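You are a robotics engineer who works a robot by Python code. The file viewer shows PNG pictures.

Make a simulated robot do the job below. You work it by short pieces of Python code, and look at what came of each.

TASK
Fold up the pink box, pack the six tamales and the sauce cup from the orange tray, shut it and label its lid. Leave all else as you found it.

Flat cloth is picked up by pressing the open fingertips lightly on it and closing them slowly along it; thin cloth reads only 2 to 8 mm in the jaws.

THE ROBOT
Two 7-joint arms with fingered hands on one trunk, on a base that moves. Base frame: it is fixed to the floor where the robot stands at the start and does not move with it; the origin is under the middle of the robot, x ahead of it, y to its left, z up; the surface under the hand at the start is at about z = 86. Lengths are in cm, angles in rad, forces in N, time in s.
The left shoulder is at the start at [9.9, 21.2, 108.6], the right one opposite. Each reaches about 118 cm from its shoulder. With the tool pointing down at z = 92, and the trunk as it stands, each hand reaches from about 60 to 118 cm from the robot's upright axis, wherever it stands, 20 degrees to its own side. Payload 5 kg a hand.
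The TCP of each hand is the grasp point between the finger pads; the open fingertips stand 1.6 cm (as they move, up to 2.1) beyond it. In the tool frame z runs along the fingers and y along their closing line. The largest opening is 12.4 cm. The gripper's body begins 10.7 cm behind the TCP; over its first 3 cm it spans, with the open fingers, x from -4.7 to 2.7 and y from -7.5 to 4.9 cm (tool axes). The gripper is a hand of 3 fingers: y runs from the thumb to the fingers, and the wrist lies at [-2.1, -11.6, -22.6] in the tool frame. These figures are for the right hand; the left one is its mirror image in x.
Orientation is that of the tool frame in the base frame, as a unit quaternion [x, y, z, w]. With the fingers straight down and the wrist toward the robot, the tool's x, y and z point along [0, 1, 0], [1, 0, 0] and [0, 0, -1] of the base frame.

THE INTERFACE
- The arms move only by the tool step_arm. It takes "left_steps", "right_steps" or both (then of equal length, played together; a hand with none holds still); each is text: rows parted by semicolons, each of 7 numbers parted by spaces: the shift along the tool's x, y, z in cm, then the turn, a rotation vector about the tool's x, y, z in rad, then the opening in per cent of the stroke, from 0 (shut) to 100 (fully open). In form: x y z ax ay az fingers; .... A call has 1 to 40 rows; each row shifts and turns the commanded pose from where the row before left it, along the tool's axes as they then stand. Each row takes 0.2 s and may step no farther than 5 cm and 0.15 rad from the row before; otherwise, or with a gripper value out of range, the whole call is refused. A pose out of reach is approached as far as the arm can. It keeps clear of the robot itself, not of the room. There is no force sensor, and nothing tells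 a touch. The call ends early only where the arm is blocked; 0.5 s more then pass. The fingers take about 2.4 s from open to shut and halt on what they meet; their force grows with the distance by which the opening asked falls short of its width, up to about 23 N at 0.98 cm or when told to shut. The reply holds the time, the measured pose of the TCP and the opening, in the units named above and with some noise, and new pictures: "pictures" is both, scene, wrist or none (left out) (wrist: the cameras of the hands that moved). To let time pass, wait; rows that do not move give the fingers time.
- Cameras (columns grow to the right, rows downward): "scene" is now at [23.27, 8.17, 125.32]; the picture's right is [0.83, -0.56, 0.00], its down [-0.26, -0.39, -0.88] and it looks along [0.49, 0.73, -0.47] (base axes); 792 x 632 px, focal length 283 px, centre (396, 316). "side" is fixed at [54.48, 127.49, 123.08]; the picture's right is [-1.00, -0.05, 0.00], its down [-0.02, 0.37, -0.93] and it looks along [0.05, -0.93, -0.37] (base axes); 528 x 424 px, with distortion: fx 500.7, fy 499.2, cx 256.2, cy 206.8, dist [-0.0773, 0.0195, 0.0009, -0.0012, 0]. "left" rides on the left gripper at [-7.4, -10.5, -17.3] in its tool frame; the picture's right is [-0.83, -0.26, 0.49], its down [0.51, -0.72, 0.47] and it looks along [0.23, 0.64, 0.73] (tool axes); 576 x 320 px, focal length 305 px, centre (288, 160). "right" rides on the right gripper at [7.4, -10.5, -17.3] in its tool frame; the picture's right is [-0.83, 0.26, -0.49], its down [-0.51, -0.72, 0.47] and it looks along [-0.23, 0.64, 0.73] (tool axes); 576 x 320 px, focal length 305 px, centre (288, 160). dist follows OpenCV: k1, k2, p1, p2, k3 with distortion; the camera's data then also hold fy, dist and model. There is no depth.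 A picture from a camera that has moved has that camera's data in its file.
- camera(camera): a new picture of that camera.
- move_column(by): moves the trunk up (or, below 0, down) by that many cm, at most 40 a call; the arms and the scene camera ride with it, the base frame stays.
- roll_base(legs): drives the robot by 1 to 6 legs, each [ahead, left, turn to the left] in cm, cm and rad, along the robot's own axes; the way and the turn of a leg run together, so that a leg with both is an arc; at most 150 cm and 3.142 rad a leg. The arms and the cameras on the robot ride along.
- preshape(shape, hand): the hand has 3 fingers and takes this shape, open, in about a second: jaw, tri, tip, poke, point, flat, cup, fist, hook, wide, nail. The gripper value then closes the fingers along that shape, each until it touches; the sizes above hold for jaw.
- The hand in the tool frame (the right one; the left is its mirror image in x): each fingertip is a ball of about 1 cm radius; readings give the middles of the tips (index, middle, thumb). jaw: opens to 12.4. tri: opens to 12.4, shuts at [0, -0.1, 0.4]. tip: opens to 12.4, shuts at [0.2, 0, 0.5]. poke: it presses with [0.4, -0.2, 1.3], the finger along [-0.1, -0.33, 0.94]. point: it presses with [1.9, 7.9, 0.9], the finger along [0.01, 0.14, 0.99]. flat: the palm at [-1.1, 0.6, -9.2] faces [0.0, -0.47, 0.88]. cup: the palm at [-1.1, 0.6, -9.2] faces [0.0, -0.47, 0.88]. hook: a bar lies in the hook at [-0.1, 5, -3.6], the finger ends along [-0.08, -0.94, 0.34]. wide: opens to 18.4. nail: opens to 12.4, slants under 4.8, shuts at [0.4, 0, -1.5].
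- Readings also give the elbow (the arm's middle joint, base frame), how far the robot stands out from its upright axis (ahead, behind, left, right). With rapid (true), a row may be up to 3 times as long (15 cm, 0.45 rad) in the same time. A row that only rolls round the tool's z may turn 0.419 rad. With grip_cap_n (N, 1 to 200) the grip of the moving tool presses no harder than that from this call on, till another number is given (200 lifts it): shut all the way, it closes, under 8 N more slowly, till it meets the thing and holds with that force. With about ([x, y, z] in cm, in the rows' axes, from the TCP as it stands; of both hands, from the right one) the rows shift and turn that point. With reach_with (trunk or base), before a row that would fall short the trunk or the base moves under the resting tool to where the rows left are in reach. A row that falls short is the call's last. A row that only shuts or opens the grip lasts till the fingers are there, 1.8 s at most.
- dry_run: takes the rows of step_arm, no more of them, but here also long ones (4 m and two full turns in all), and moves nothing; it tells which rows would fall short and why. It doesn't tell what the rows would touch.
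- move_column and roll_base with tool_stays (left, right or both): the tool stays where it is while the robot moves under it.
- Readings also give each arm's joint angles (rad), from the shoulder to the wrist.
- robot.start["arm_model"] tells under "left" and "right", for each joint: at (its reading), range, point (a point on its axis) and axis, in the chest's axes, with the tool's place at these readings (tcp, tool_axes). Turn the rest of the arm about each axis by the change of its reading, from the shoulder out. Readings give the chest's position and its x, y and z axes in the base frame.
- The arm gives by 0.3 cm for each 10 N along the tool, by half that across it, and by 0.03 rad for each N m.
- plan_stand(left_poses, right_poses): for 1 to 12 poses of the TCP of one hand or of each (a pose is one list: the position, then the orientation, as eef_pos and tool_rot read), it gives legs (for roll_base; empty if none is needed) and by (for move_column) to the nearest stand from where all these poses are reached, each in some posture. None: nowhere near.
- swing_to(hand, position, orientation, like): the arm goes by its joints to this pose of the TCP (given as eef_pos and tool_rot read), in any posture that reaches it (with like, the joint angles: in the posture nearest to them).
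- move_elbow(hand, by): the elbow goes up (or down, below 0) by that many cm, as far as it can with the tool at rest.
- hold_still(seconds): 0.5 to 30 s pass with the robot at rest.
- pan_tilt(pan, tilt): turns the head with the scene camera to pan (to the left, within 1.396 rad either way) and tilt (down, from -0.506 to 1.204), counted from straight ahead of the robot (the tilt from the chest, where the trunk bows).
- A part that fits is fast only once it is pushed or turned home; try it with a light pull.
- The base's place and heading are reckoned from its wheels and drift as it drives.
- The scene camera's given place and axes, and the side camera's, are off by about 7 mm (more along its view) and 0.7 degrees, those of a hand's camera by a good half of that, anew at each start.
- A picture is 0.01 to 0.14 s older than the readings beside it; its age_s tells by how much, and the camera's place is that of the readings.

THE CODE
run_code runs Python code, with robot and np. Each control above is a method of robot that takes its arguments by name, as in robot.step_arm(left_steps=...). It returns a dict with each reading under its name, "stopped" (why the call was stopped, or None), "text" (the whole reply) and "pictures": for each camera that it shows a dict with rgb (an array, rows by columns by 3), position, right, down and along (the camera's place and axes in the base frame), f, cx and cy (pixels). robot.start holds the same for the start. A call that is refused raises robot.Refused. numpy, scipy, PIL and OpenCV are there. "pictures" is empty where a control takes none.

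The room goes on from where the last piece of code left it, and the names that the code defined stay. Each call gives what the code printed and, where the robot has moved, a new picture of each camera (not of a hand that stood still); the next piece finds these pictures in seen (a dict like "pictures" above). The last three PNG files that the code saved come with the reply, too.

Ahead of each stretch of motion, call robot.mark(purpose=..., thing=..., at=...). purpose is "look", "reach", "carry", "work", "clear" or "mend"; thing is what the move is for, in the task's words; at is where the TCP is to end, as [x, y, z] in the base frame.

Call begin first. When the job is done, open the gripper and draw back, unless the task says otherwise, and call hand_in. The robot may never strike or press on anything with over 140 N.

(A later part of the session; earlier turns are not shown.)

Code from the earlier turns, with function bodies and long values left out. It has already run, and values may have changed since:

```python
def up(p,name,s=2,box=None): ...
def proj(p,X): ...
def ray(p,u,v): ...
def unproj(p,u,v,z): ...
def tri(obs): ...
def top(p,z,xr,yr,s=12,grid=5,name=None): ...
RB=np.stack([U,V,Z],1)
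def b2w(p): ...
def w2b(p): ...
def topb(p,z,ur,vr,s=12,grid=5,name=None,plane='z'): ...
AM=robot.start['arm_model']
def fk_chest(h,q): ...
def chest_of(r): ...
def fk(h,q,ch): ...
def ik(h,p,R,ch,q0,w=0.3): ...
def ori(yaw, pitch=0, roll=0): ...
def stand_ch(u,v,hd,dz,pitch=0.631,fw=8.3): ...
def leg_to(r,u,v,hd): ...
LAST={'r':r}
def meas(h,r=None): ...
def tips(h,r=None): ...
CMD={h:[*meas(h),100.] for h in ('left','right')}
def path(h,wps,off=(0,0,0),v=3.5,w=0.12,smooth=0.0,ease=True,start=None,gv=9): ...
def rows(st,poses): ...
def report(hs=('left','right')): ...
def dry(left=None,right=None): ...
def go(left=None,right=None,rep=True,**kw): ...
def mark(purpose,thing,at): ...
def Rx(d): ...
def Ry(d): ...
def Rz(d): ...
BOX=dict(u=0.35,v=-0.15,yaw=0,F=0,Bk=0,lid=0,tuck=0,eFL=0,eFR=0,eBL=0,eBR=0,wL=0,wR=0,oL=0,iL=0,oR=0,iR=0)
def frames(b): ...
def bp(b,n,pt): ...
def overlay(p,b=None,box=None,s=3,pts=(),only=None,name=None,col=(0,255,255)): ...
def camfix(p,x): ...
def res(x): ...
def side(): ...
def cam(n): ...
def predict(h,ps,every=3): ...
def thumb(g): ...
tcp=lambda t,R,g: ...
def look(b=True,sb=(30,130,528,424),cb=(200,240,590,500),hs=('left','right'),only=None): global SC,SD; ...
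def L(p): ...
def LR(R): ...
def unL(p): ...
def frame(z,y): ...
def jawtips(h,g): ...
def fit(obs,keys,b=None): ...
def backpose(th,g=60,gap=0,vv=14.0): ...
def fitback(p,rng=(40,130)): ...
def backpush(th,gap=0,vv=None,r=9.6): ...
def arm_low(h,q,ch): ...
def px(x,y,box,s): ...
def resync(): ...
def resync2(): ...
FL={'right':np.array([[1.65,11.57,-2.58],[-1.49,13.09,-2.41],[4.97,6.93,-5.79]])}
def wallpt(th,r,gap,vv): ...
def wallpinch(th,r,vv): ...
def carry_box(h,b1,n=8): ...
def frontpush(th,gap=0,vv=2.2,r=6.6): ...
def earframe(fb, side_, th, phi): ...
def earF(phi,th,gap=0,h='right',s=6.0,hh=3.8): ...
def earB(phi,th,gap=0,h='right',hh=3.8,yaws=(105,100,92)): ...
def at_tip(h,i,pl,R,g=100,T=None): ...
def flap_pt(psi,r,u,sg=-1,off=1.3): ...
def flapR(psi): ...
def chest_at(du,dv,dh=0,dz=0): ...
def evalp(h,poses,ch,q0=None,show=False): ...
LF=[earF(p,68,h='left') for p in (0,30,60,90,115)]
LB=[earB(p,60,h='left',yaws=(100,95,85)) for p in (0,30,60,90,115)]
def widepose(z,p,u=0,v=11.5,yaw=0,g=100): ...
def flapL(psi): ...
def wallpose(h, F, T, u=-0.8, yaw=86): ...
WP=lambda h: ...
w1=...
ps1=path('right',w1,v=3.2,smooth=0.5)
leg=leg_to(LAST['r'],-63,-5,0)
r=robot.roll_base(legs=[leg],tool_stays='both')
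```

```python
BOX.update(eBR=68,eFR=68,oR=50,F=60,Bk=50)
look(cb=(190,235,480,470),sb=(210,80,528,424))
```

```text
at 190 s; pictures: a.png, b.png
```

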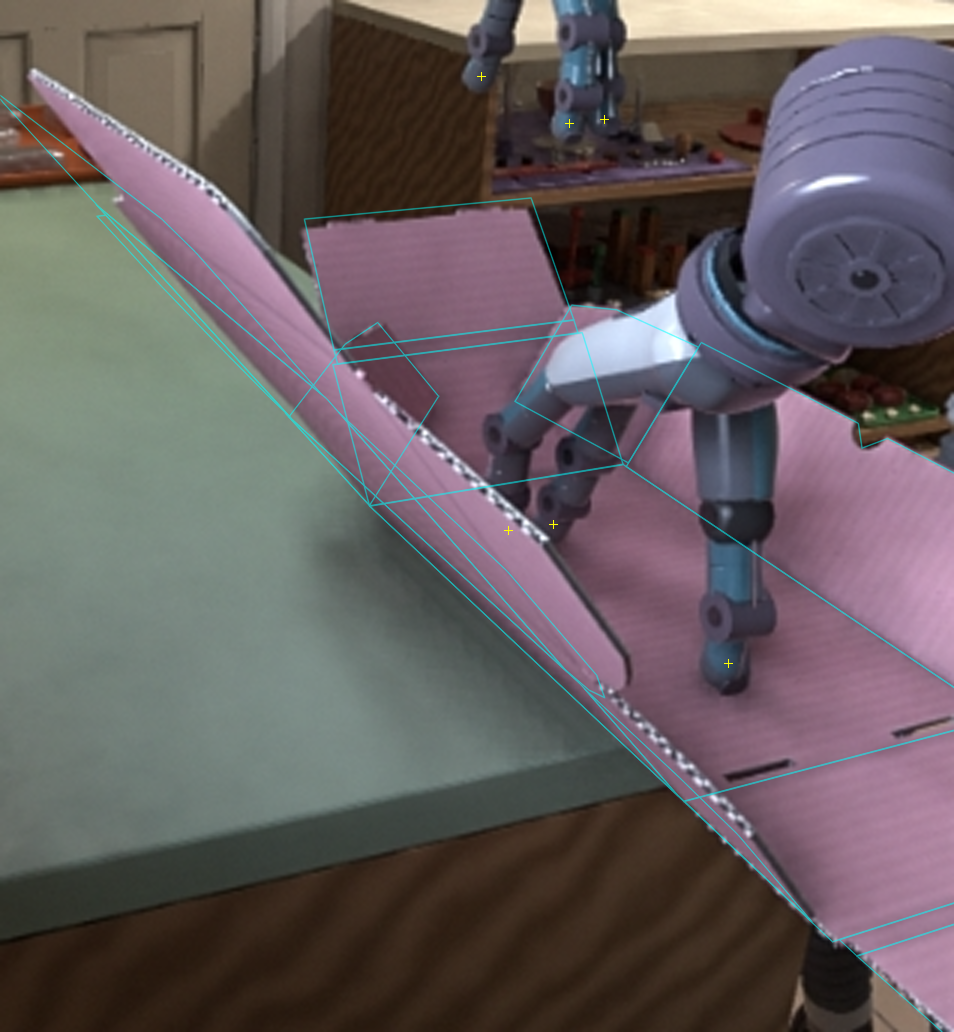

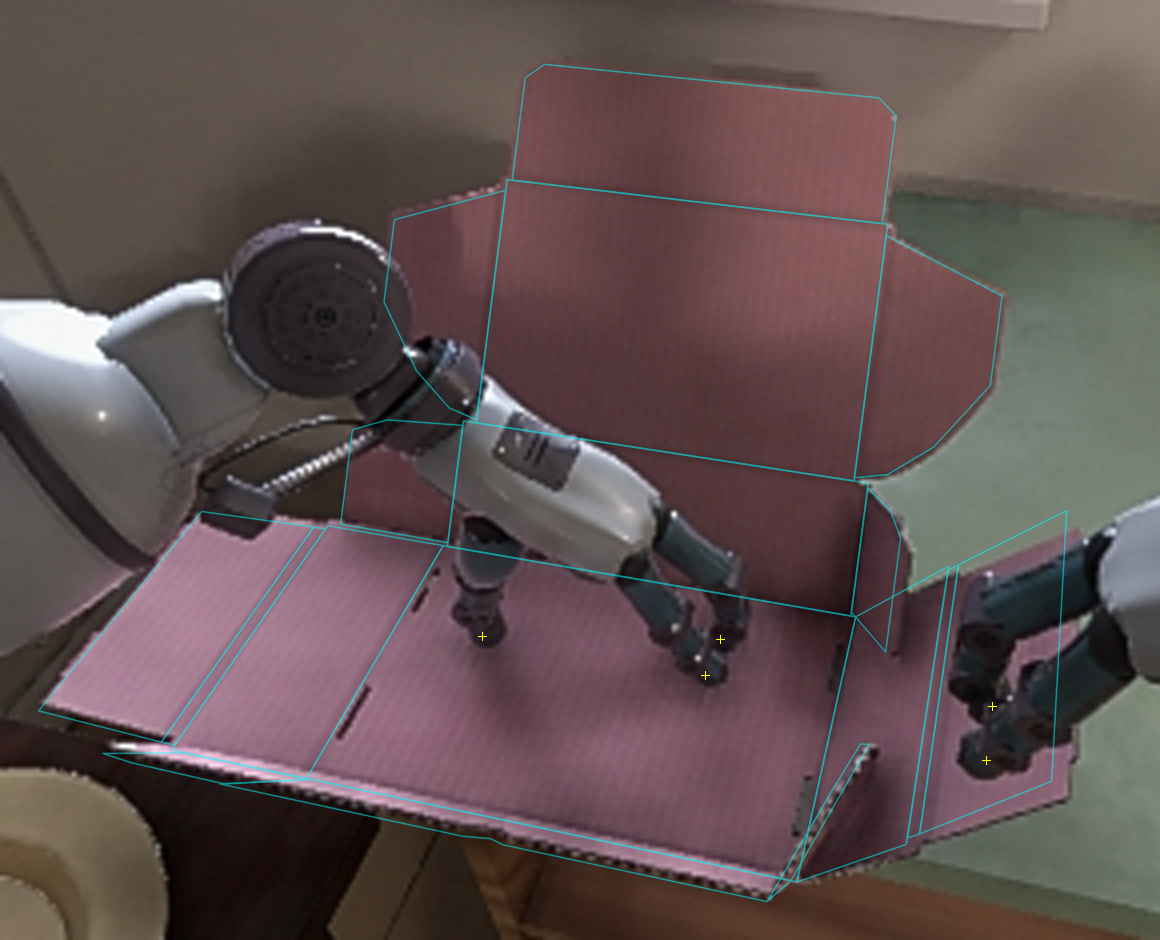

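```python
BOX.update(eBR=63,eFR=64,oR=46,F=62,Bk=53)
Ls=earF(0,62,gap=2.0,h='left');print(unL(Ls[0]))
pl=path('left',[(L((1.7,1.2,7)),None),(L((0,4,14)),None),(L((-10,16,13.5)),LR(ori(-62,2))),(L((-23,26,7)),LR(ori(-40,4))),Ls],v=3.5,smooth=0.6)
pr=path('right',[(L((-2,-10,18)),LR(ori(80,0))),(L((1.0,-1.5,13)),LR(ori(76,0))),(L((1.0,-0.8,5)),LR(ori(76,-0.3)))],v=3.2,smooth=0.6)
pr=[CMD['right']]*5+pr
print(len(pl),len(pr))
for i in range(max(len(pl),len(pr))):
    a=pl[min(i,len(pl)-1)];b=pr[min(i,len(pr)-1)]
    A=unL(a[0]+jawtips('left',100)@a[1].T);B=unL(b[0]+jawtips('right',100)@b[1].T)
    print(i,A[0].round(1),A[2].round(1),B[0].round(1),B[2].round(1),'d %.1f'%np.linalg.norm(A[0]-B[0]))
predict('left',pl,4);predict('right',pr+[(L((1.0,-0.8,1.5)),pr[-1][1],100)],4)
dry(pl,pr)
```

```text
[-24.31  25.62  -1.36]
18 20
0 [ 1.8 -6.3  2.5] [1.6 8.1 2.2] [-10.1 -21.8  18.6] [-10.4 -36.2  18.7] d 25.3
1 [ 1.5 -6.1  4.8] [1.4 8.3 4.6] [-10.1 -21.8  18.6] [-10.4 -36.2  18.7] d 23.9
2 [ 1.  -5.4  8.1] [0.8 9.1 7.8] [-10.1 -21.8  18.6] [-10.4 -36.2  18.7] d 22.4
3 [ 0.2 -4.2 11.1] [ 0.1 10.3 10.8] [-10.1 -21.8  18.6] [-10.4 -36.2  18.7] d 21.8
4 [-0.9 -2.5 13.1] [-1.3 11.9 12.9] [-10.1 -21.8  18.6] [-10.4 -36.2  18.7] d 22.1
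5 [-2.2 -0.1 13.5] [-3.9 14.3 13.3] [ -9.7 -20.8  18.5] [-10.  -35.2  18.6] d 22.6
6 [-3.7  2.6 13.5] [-6.7 16.7 13.1] [ -8.8 -18.9  18.4] [ -9.3 -33.3  18.5] d 22.6
7 [-5.2  5.4 13.4] [-9.5 19.1 13. ] [ -7.6 -16.1  18.3] [ -8.3 -30.5  18.4] d 22.2
8 [-6.8  8.1 13.2] [-12.3  21.4  12.8] [ -6.4 -13.4  18.1] [ -7.2 -27.8  18.2] d 22.1
9 [-8.6 10.6 12.5] [-15.2  23.4  12. ] [ -5.1 -10.7  17.9] [ -6.2 -25.   18.1] d 22.2
10 [-10.6  12.8  11.3] [-18.2  25.   10.7] [-3.9 -7.9 17.8] [ -5.2 -22.3  17.9] d 22.7
11 [-12.7  15.   10.1] [-21.1  26.6   9.4] [-2.7 -5.2 17.6] [ -4.2 -19.5  17.7] d 23.7
12 [-14.7  17.2   8.9] [-24.   28.2   8.1] [-1.5 -2.6 17.1] [ -3.2 -16.9  17.2] d 25.2
13 [-16.7  19.3   7.6] [-26.8  29.6   6.7] [-0.4 -0.1 15.9] [ -2.4 -14.3  16. ] d 26.7
14 [-18.   20.6   5.4] [-28.6  30.3   4.4] [ 0.6  2.4 14.4] [ -1.7 -11.9  14.5] d 27.6
15 [-18.5  20.8   2.2] [-29.5  30.1   1.3] [ 1.5  4.5 12.8] [-1.1 -9.7 12.9] d 27.9
16 [-18.8  20.8  -0.2] [-30.   29.9  -1.1] [ 1.9  5.7 10.5] [-0.8 -8.5 10.6] d 27.7
17 [-18.9  20.8  -1.4] [-30.2  29.8  -2.3] [1.9 6.1 7.6] [-0.8 -8.1  7.7] d 27.1
18 [-18.9  20.8  -1.4] [-30.2  29.8  -2.3] [1.9 6.2 5.5] [-0.8 -7.9  5.7] d 26.4
19 [-18.9  20.8  -1.4] [-30.2  29.8  -2.3] [1.9 6.3 4.5] [-0.8 -7.8  4.6] d 26.1
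0 [-8.2 19.4  2.8] [ 0.78  1.04 -0.5   2.02  1.58 -1.26 -0.85] e 0.00 m 0.49 bulb,elb,wr [-18.  40.  23.] [-44.  56.  20.] [-7. 32. 25.]
4 [-11.1  23.2  13.5] [ 0.79  1.2  -0.36  2.13  1.77 -1.3  -0.78] e 0.00 m 0.38 bulb,elb,wr [-21.  44.  33.] [-47.  60.  27.] [-11.  35.  36.]
8 [-20.   33.   13.4] [ 0.77  1.91 -0.77  2.29  2.22 -0.57 -1.01] e 0.00 m 0.22 bulb,elb,wr [-35.  51.  42.] [-59.  61.  56.] [-24.  45.  36.]
12 [-30.2  40.6   9. ] [ 1.08  2.12 -1.38  2.36  2.44 -0.34 -1.31] e 0.00 m 0.16 bulb,elb,wr [-48.  54.  40.] [-70.  58.  60.] [-38.  51.  31.]
16 [-35.4  43.1  -0.2] [ 1.3   2.09 -1.82  2.31  2.49 -0.16 -1.47] e 0.00 m 0.20 bulb,elb,wr [-54.  55.  32.] [-74.  59.  55.] [-45.  52.  22.]
17 [-35.6  43.   -1.4] [ 1.32  2.07 -1.86  2.3   2.49 -0.13 -1.48] e 0.00 m 0.21 bulb,elb,wr [-54.  55.  31.] [-73.  59.  54.] [-46.  52.  20.]
0 [-18.8 -10.9  19.1] [ 1.51  0.95 -1.1   2.4   1.57 -1.19 -0.17] e 0.00 m 0.11 bulb,elb,wr [-20. -36.  38.] [-29. -64.  31.] [-17. -22.  42.]
4 [-18.8 -10.9  19.1] [ 1.51  0.95 -1.1   2.4   1.57 -1.19 -0.17] e 0.00 m 0.11 bulb,elb,wr [-20. -36.  38.] [-29. -64.  31.] [-17. -22.  42.]
8 [-15.7  -2.4  18.6] [ 1.56  0.72 -1.16  2.3   1.42 -1.22 -0.01] e 0.00 m 0.22 bulb,elb,wr [-16. -27.  37.] [-22. -56.  29.] [-15. -14.  41.]
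12 [-11.8   8.7  17.6] [ 1.59  0.47 -1.23  2.11  1.28 -1.23  0.12] e 0.00 m 0.40 bulb,elb,wr [-11. -16.  36.] [-15. -45.  28.] [-11.  -3.  40.]
16 [-9.2 17.1 11. ] [ 1.54  0.3  -1.32  1.94  1.11 -1.18  0.18] e 0.00 m 0.58 bulb,elb,wr [-10.  -8.  30.] [-14. -38.  24.] [-9.  5. 34.]
20 [-9.2 17.7  1.5] [ 1.44  0.3  -1.4   1.86  1.01 -1.07  0.13] e 0.00 m 0.65 bulb,elb,wr [-11.  -8.  22.] [-16. -37.  20.] [-9.  6. 24.]
left 18 every row is in reach
left fingertips at the last pose, as now bent (base frame): [[8.2, 74.6, 84.8], [9.0, 77.0, 84.7], [-4.9, 78.6, 84.0]]
right 20 every row is in reach
right fingertips at the last pose, as now bent (base frame): [[33.1, 68.6, 90.5], [35.4, 69.0, 90.4], [35.8, 54.4, 90.8]]
at 192 s; pictures: scene, side
```

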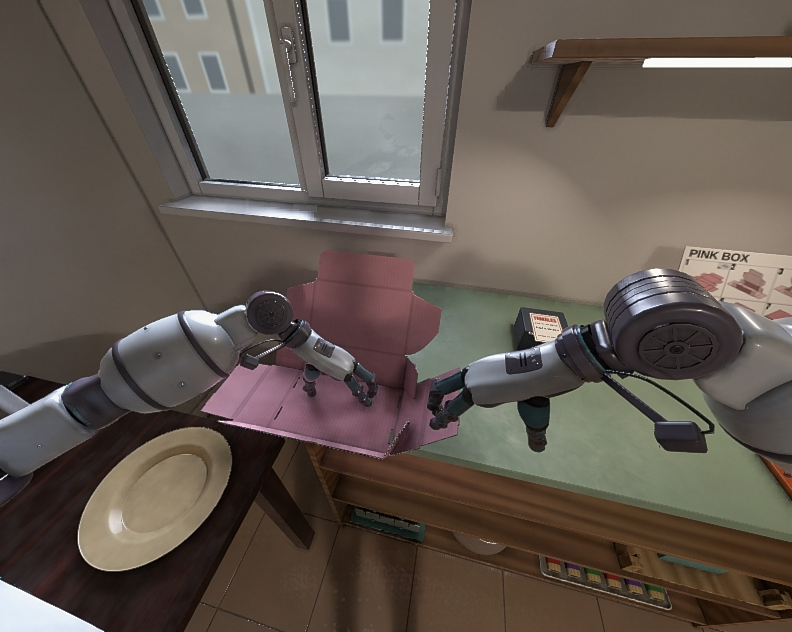

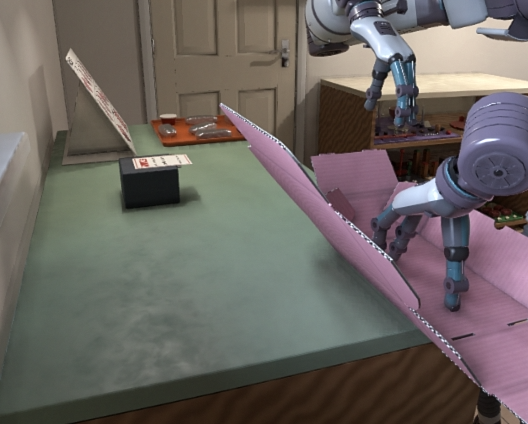

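```python
pr=path('right',[(L((-2,-10,18)),LR(ori(80,0))),(L((1.0,-1.5,13)),LR(ori(78,0))),(L((1.0,-0.8,4)),LR(ori(78,-0.3)))],v=3.2,smooth=0.6)
pr+=path('right',[(L((1.0,-0.8,0.9)),None)],v=0.9,ease=False,start=pr[-1])
pr=[CMD['right']]*4+pr
mark('reach','pink box: hold the floor (right), front-left ear (left)',pr[-1][0])
go(pl,pr)
LAST['r']=robot.preshape(shape='flat',hand='left');report(('left',))
look(cb=(120,235,480,500),sb=(210,80,528,424))
```

```text
left tcp [-35.81  43.06  -1.22] err [-0.21  0.03  0.14] rot err [-0.01  0.19 -0.14] w 11.9 elbow [-73.  59.  54.] q [ 1.32  2.08 -1.86  2.31  2.45 -0.14 -1.45]
   tips [[-30.47, 38.52, -1.25], [-28.98, 40.57, -1.26], [-41.86, 46.93, -1.85]]
right tcp [-8.97 17.75  1.66] err [0.22 0.05 0.76] rot err [ 1.71 -0.53  0.07] w 11.78 elbow [-17. -38.  19.] q [ 1.43  0.31 -1.39  1.86  1.03 -1.04  0.07]
   tips [[-8.68, 24.86, 1.48], [-6.29, 24.7, 1.32], [-10.17, 10.6, 1.22]]
left tcp [-35.81  43.07  -1.2 ] err [-0.21  0.04  0.16] rot err [-0.01  0.19 -0.14] w 0.02 elbow [-73.  59.  54.] q [ 1.32  2.08 -1.86  2.31  2.45 -0.14 -1.45]
   tips [[-27.14, 35.7, 2.16], [-24.53, 37.65, 1.54], [-34.13, 34.73, 4.7]]
at 199 s; pictures: scene, right, left, side, a.png, b.png
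```

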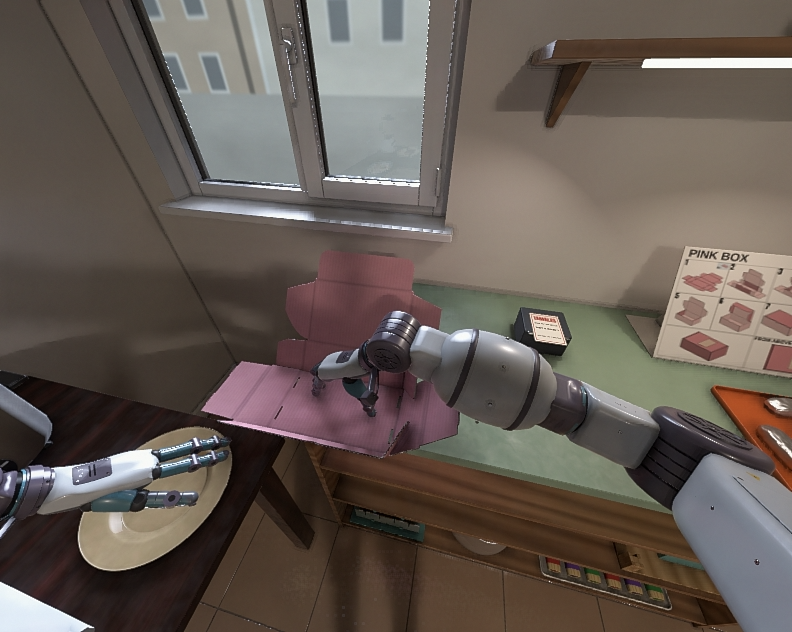

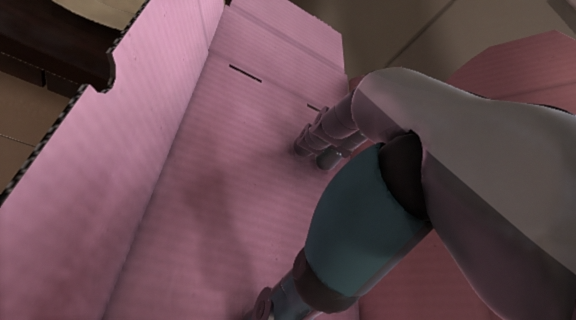

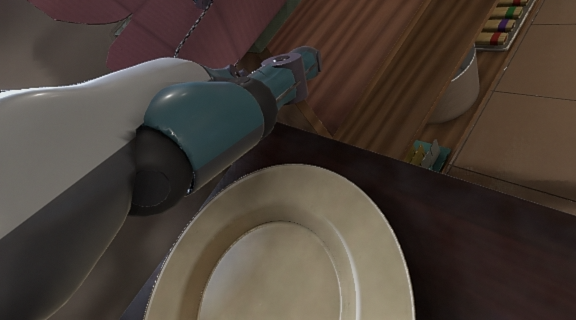

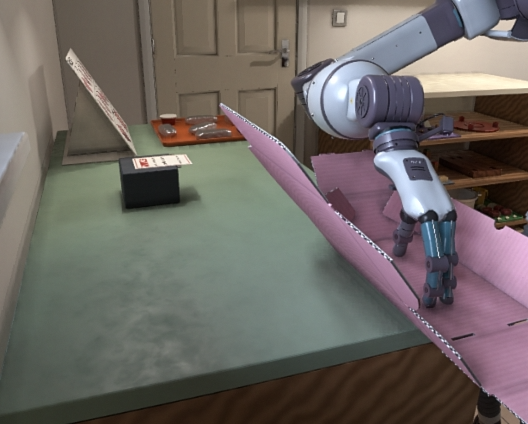

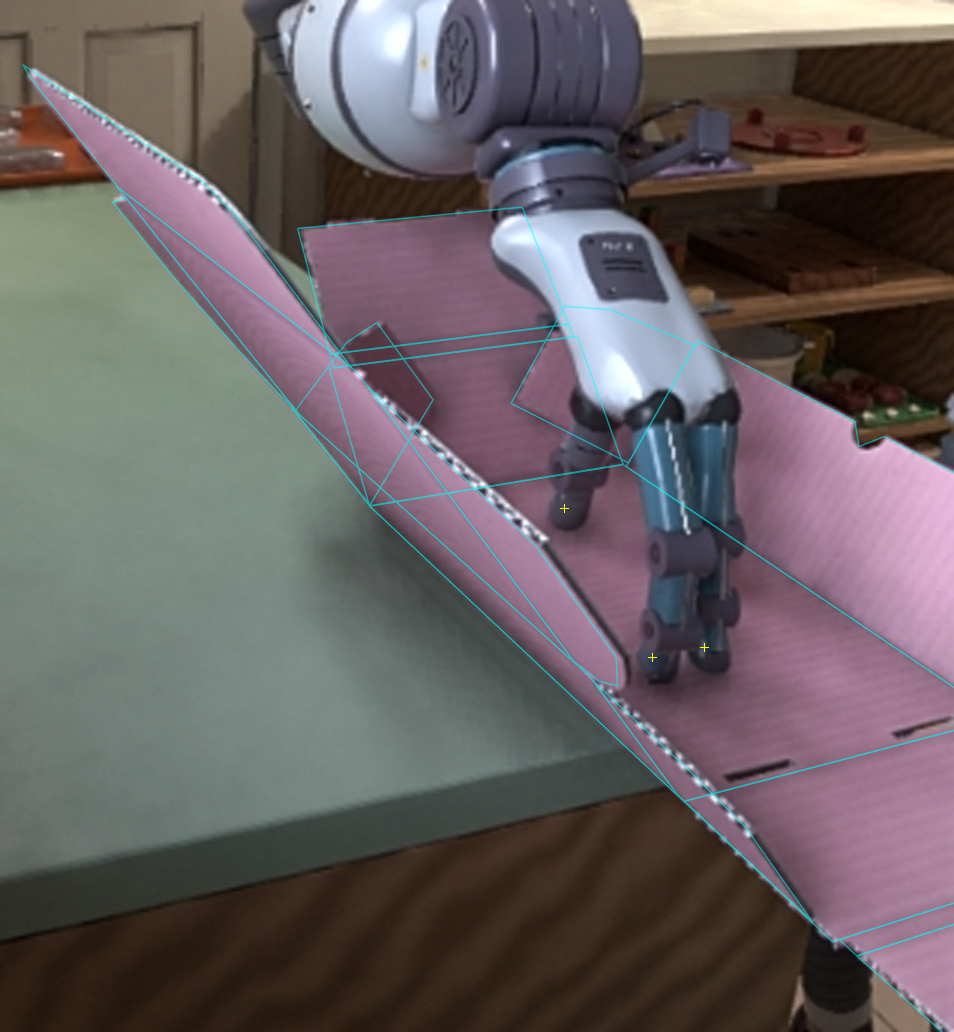

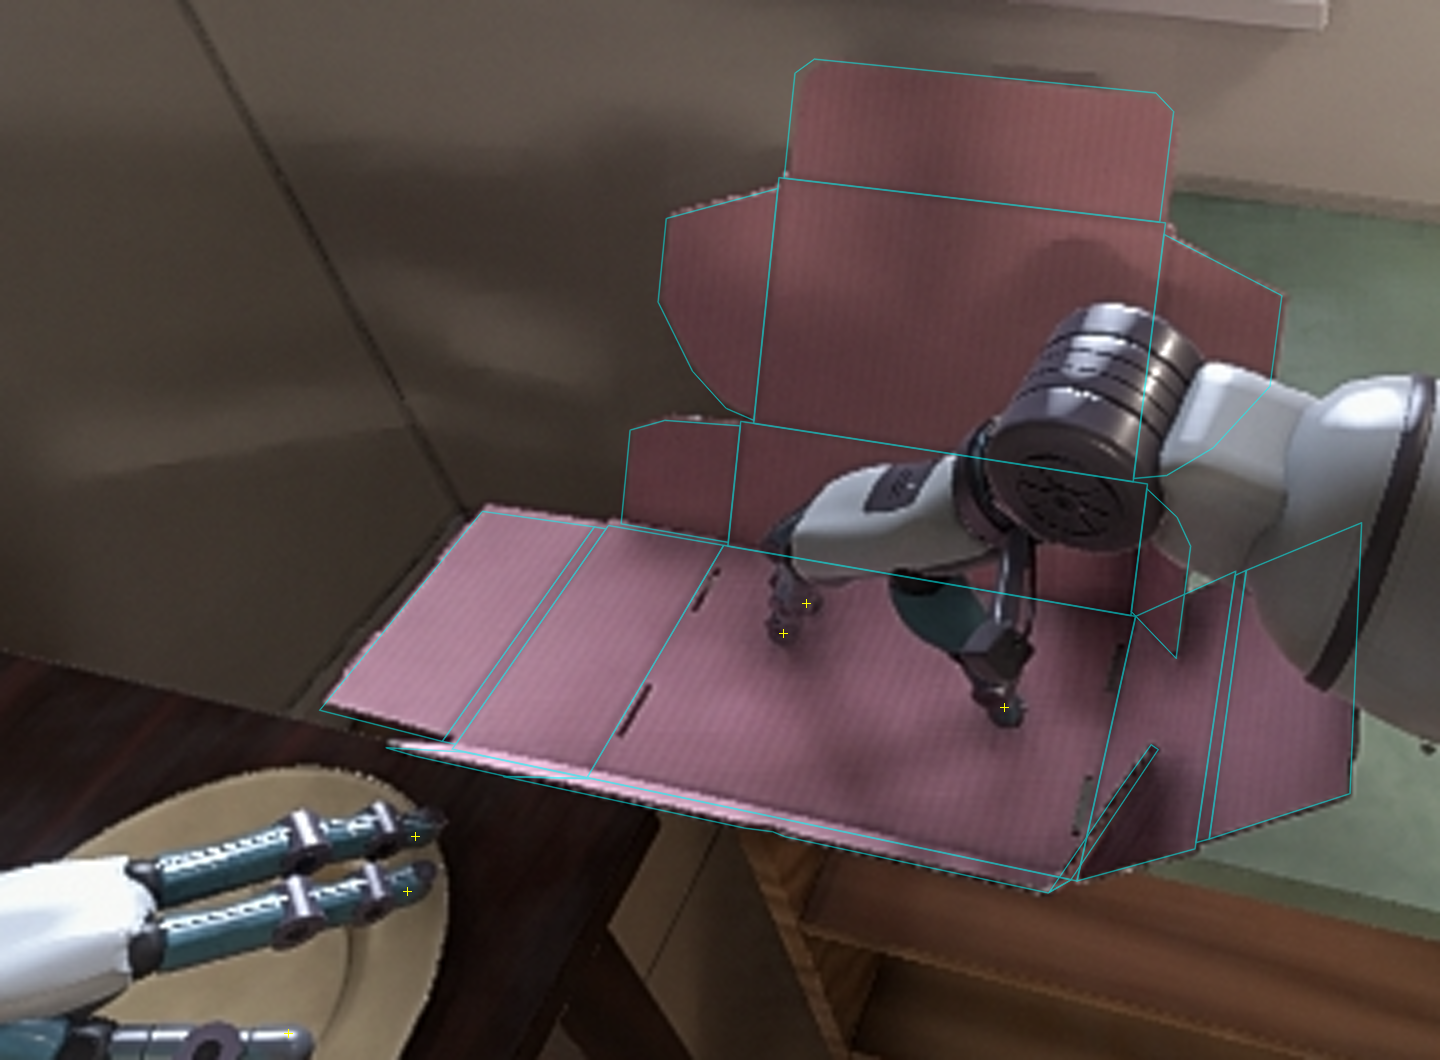

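```python
wp=[earF(p,np.interp(p,[0,30,90],[62,68,68]),h='left') for p in (0,15,30,45,60,75,90,105,116)]
psA=path('left',wp,v=2.5,w=0.10,smooth=0.3)
w1=[at_tip('left',1,(-3.2,20.5,5.8),ori(-93,4)),at_tip('left',0,(4,26.8,4.4),ori(-98,4)),at_tip('left',0,(12.5,26.8,2.6),ori(-102,4)),earB(0,53,gap=1.0,h='left',yaws=(102,98,90))]
psB=path('left',w1,v=3.2,smooth=0.5,start=psA[-1])
w2=[earB(p,np.interp(p,[0,30,90],[53,60,62]),h='left',yaws=(102,98,90)) for p in (0,15,30,45,60,75,90,103,114)]
psC=path('left',w2,v=2.2,smooth=0.3,start=psB[-1])
for ps in (psA,psB,psC):
    for p,R,g in ps[1::2]: print([unL(p+R@t).round(1).tolist() for t in FL['left']])
    print()
predict('left',psA+psB+psC,4)
dry(left=psA+psB+psC)
```

```text
[[-14.0, 17.9, 3.1], [-10.9, 19.5, 3.0], [-19.8, 18.1, 5.9]]
[[-11.6, 18.3, 4.3], [-8.3, 19.4, 4.2], [-17.4, 19.6, 7.1]]
[[-9.6, 17.9, 5.1], [-6.2, 18.3, 5.1], [-15.1, 20.2, 8.0]]
[[-8.3, 16.9, 5.7], [-4.8, 16.7, 5.6], [-13.2, 20.2, 8.5]]
[[-7.5, 15.8, 6.0], [-4.1, 14.9, 5.9], [-11.7, 19.9, 8.8]]
[[-7.1, 14.5, 6.0], [-4.0, 13.0, 6.0], [-10.5, 19.4, 8.9]]
[[-7.1, 13.8, 6.0], [-4.1, 12.0, 5.9], [-10.0, 18.9, 8.8]]

[[-6.8, 17.0, 5.9], [-3.8, 15.2, 5.9], [-9.7, 22.1, 8.8]]
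[[-5.2, 22.4, 5.7], [-2.2, 20.7, 5.7], [-8.2, 27.4, 8.6]]
[[-0.2, 24.9, 5.0], [2.7, 23.0, 4.9], [-3.0, 30.1, 7.9]]
[[5.1, 26.7, 4.2], [8.0, 24.7, 4.1], [2.5, 32.0, 7.0]]
[[10.6, 26.7, 3.0], [13.4, 24.6, 2.9], [8.3, 32.1, 5.9]]
[[12.4, 22.7, 2.2], [15.2, 20.5, 2.1], [10.2, 28.1, 5.0]]
[[12.3, 19.4, 1.8], [15.1, 17.3, 1.7], [10.1, 24.9, 4.7]]

[[10.8, 19.6, 3.0], [13.5, 17.4, 2.9], [8.5, 25.0, 5.8]]
[[7.8, 19.2, 4.8], [10.6, 17.1, 4.7], [5.3, 24.5, 7.6]]
[[5.0, 17.7, 6.2], [8.0, 15.9, 6.2], [2.3, 22.9, 9.1]]
[[2.9, 15.4, 7.3], [6.0, 13.8, 7.2], [-0.2, 20.4, 10.2]]
[[2.2, 13.7, 7.7], [5.3, 12.2, 7.6], [-1.1, 18.6, 10.5]]

0 [-34.9  43.1  -1. ] [ 1.31  2.07 -1.83  2.3   2.45 -0.14 -1.43] e 0.00 m 0.21 bulb,elb,wr [-54.  55.  31.] [-73.  59.  54.] [-45.  52.  21.]
4 [-27.7  45.9   1.3] [ 1.3   1.95 -1.61  2.12  2.42 -0.48 -1.46] e 0.00 m 0.39 bulb,elb,wr [-45.  60.  32.] [-68.  61.  52.] [-35.  57.  23.]
8 [-20.9  45.8   2.5] [ 1.34  1.77 -1.47  1.94  2.35 -0.84 -1.56] e 0.00 m 0.52 bulb,elb,wr [-35.  61.  31.] [-61.  63.  46.] [-23.  59.  24.]
12 [-16.1  43.5   2.6] [ 1.39  1.58 -1.4   1.82  2.26 -1.12 -1.67] e 0.00 m 0.60 bulb,elb,wr [-26.  60.  30.] [-54.  63.  42.] [-14.  57.  24.]
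16 [-15.6  49.5   2.5] [ 1.39  1.58 -1.4   1.68  2.3  -1.21 -1.78] e 0.00 m 0.56 bulb,elb,wr [-26.  64.  30.] [-54.  63.  42.] [-13.  63.  24.]
20 [-6.3 55.8  1.2] [ 1.45  1.36 -1.37  1.28  2.27 -1.44 -1.9 ] e 0.00 m 0.57 bulb,elb,wr [-16.  68.  27.] [-45.  61.  37.] [-3. 69. 23.]
24 [ 4.4 55.4 -0.9] [ 1.55  1.05 -1.38  0.85  2.19 -1.61 -2.03] e 0.00 m 0.40 bulb,elb,wr [-4. 65. 24.] [-32.  55.  32.] [ 9. 68. 21.]
28 [ 4.2 49.3 -1.2] [ 1.53  1.09 -1.38  1.05  2.19 -1.5  -1.91] e 0.00 m 0.50 bulb,elb,wr [-5. 61. 24.] [-34.  56.  33.] [ 9. 62. 21.]
32 [-1.8 48.3  2.2] [ 1.5   1.28 -1.37  1.34  2.23 -1.4  -1.78] e 0.00 m 0.61 bulb,elb,wr [-12.  62.  28.] [-41.  60.  36.] [ 2. 61. 24.]
36 [-7.1 44.3  4.2] [ 1.48  1.43 -1.38  1.62  2.24 -1.21 -1.59] e 0.00 m 0.62 bulb,elb,wr [-19.  60.  30.] [-47.  62.  39.] [-5. 57. 26.]
37 [-7.4 43.7  4.3] [ 1.48  1.44 -1.38  1.65  2.24 -1.19 -1.57] e 0.00 m 0.62 bulb,elb,wr [-19.  60.  30.] [-48.  62.  39.] [-6. 57. 26.]
left 38 every row is in reach
left fingertips at the last pose, as now bent (base frame): [[30.8, 75.5, 93.9], [34.2, 75.3, 93.6], [25.5, 78.9, 96.6]]
at 201 s; pictures: scene, side
```

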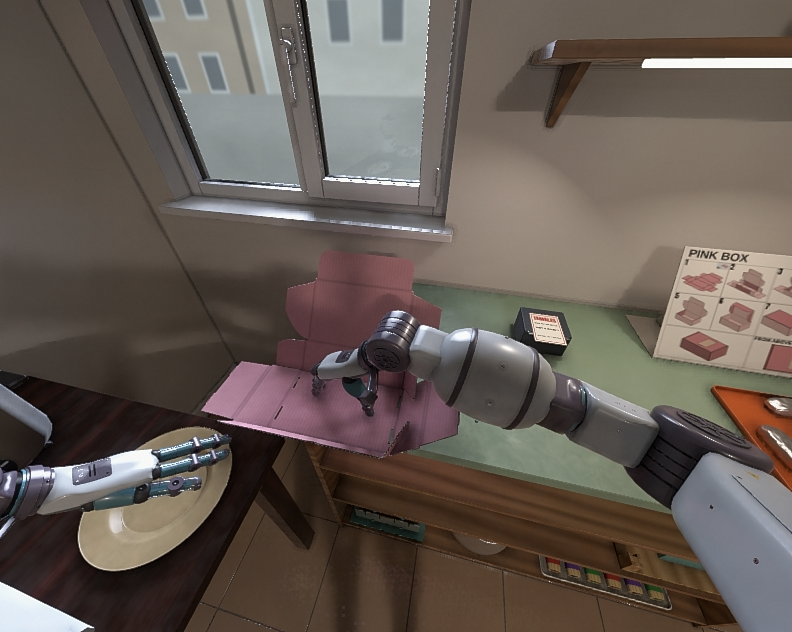

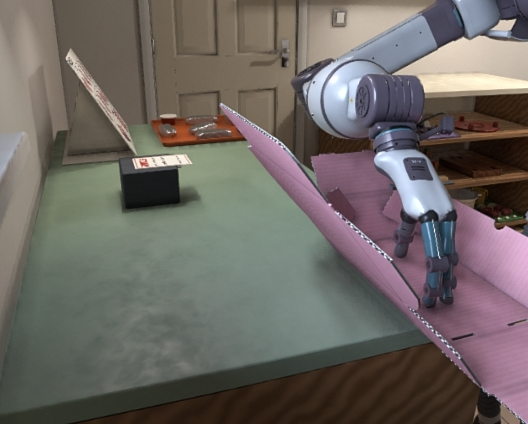

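```python
mark('work','pink box: fold the front-left ear inward',psA[-1][0])
go(left=psA)
BOX.update(eFL=116,F=68)
look(cb=(170,235,480,480),sb=(210,80,528,424))
```

```text
left tcp [-15.66  43.15   2.8 ] err [ 0.08 -0.06  0.21] rot err [ 0.02 -0.25 -0.21] w 0.02 elbow [-53.  64.  41.] q [ 1.38  1.57 -1.38  1.81  2.25 -1.14 -1.68]
   tips [[-17.87, 31.63, 6.57], [-14.84, 30.14, 6.18], [-21.16, 36.97, 9.04]]
at 204 s; pictures: scene, left, side, a.png, b.png
```

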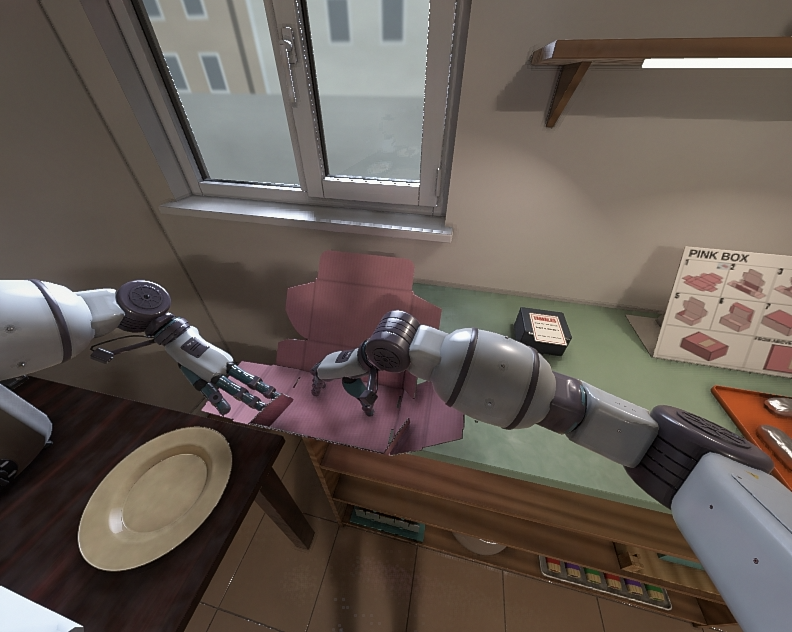

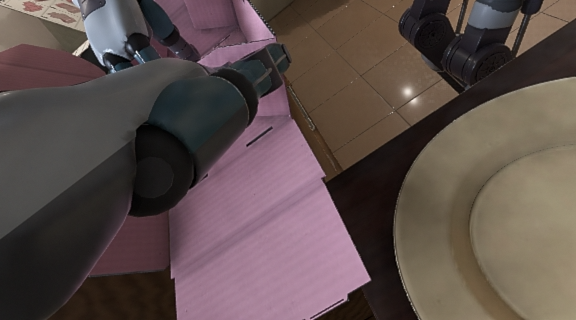

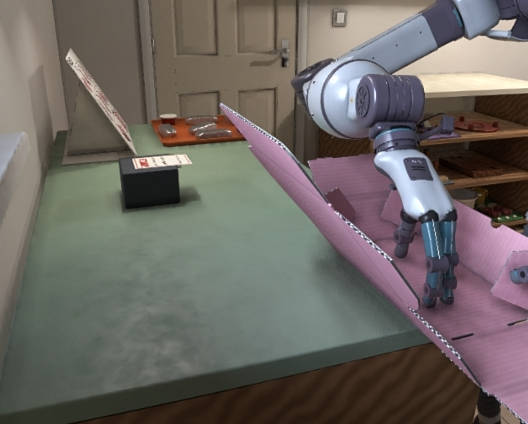

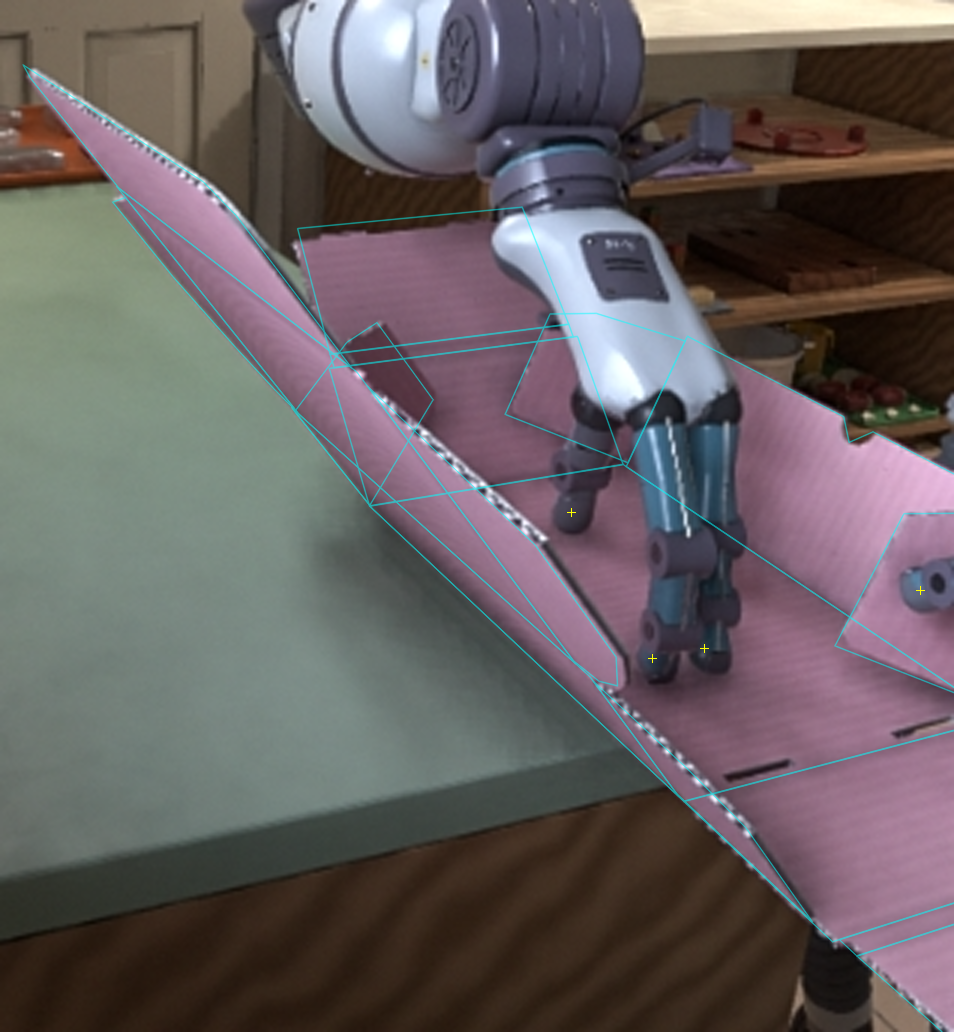

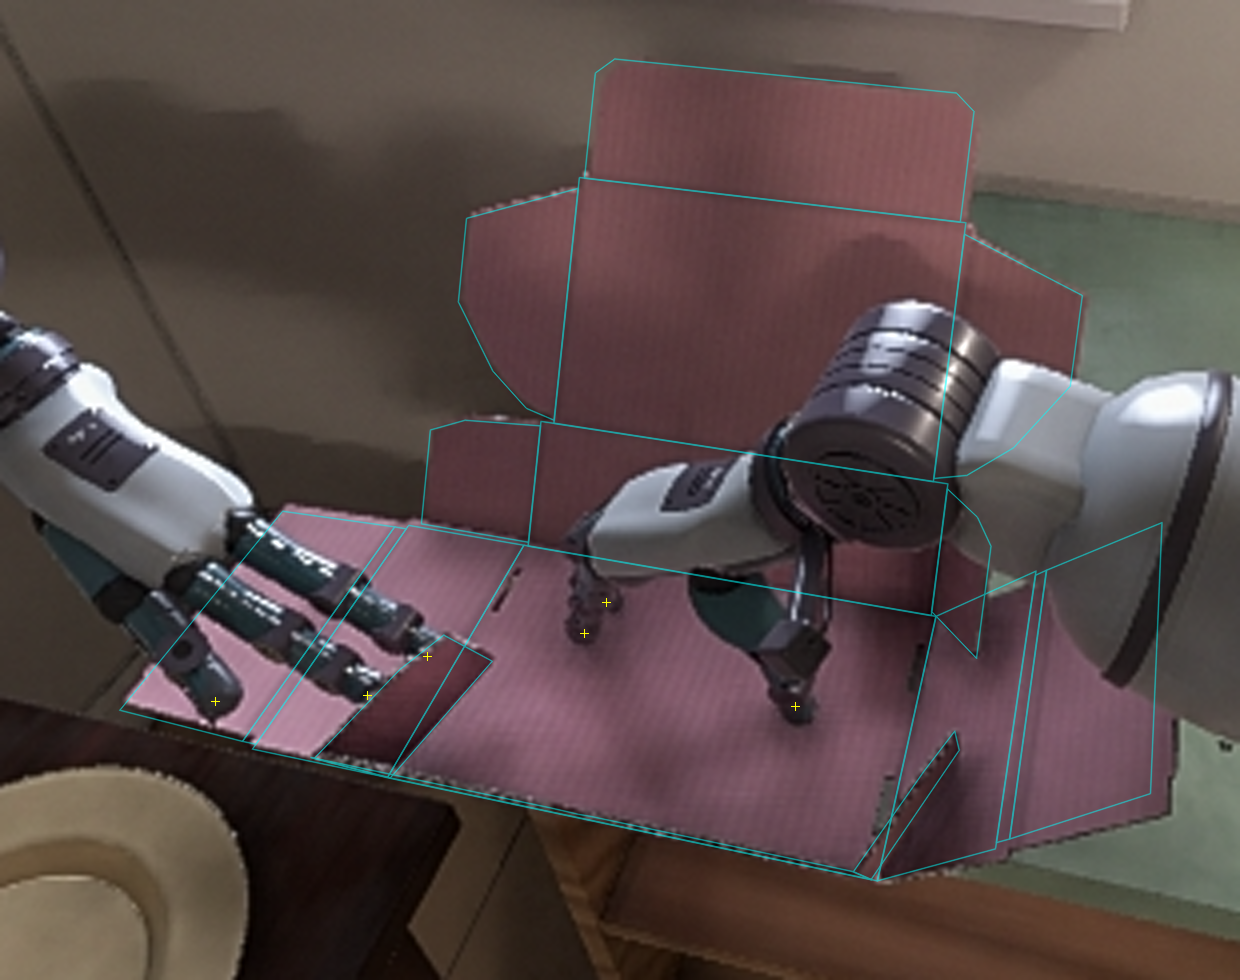

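```python
psB=path('left',w1,v=3.2,smooth=0.5)
psC=path('left',w2,v=2.2,smooth=0.3,start=psB[-1])
mark('reach','pink box: back-left ear',psB[-1][0])
go(left=psB,rep=False)
mark('work','pink box: fold the back-left ear inward',psC[-1][0])
go(left=psC)
BOX.update(eFL=62,eBL=114,F=66,Bk=62,oR=40)
look(cb=(170,235,480,480),sb=(210,80,528,424))
```

```text
left tcp [-7.7  43.73  4.14] err [-0.26  0.05 -0.14] rot err [ 0.1  -0.31  0.28] w 0.02 elbow [-48.  63.  38.] q [ 1.4   1.44 -1.29  1.66  2.23 -1.19 -1.57]
   tips [[-8.89, 32.21, 7.82], [-5.59, 30.72, 7.68], [-12.58, 37.02, 10.39]]
at 211 s; pictures: scene, left, side, a.png, b.png
```

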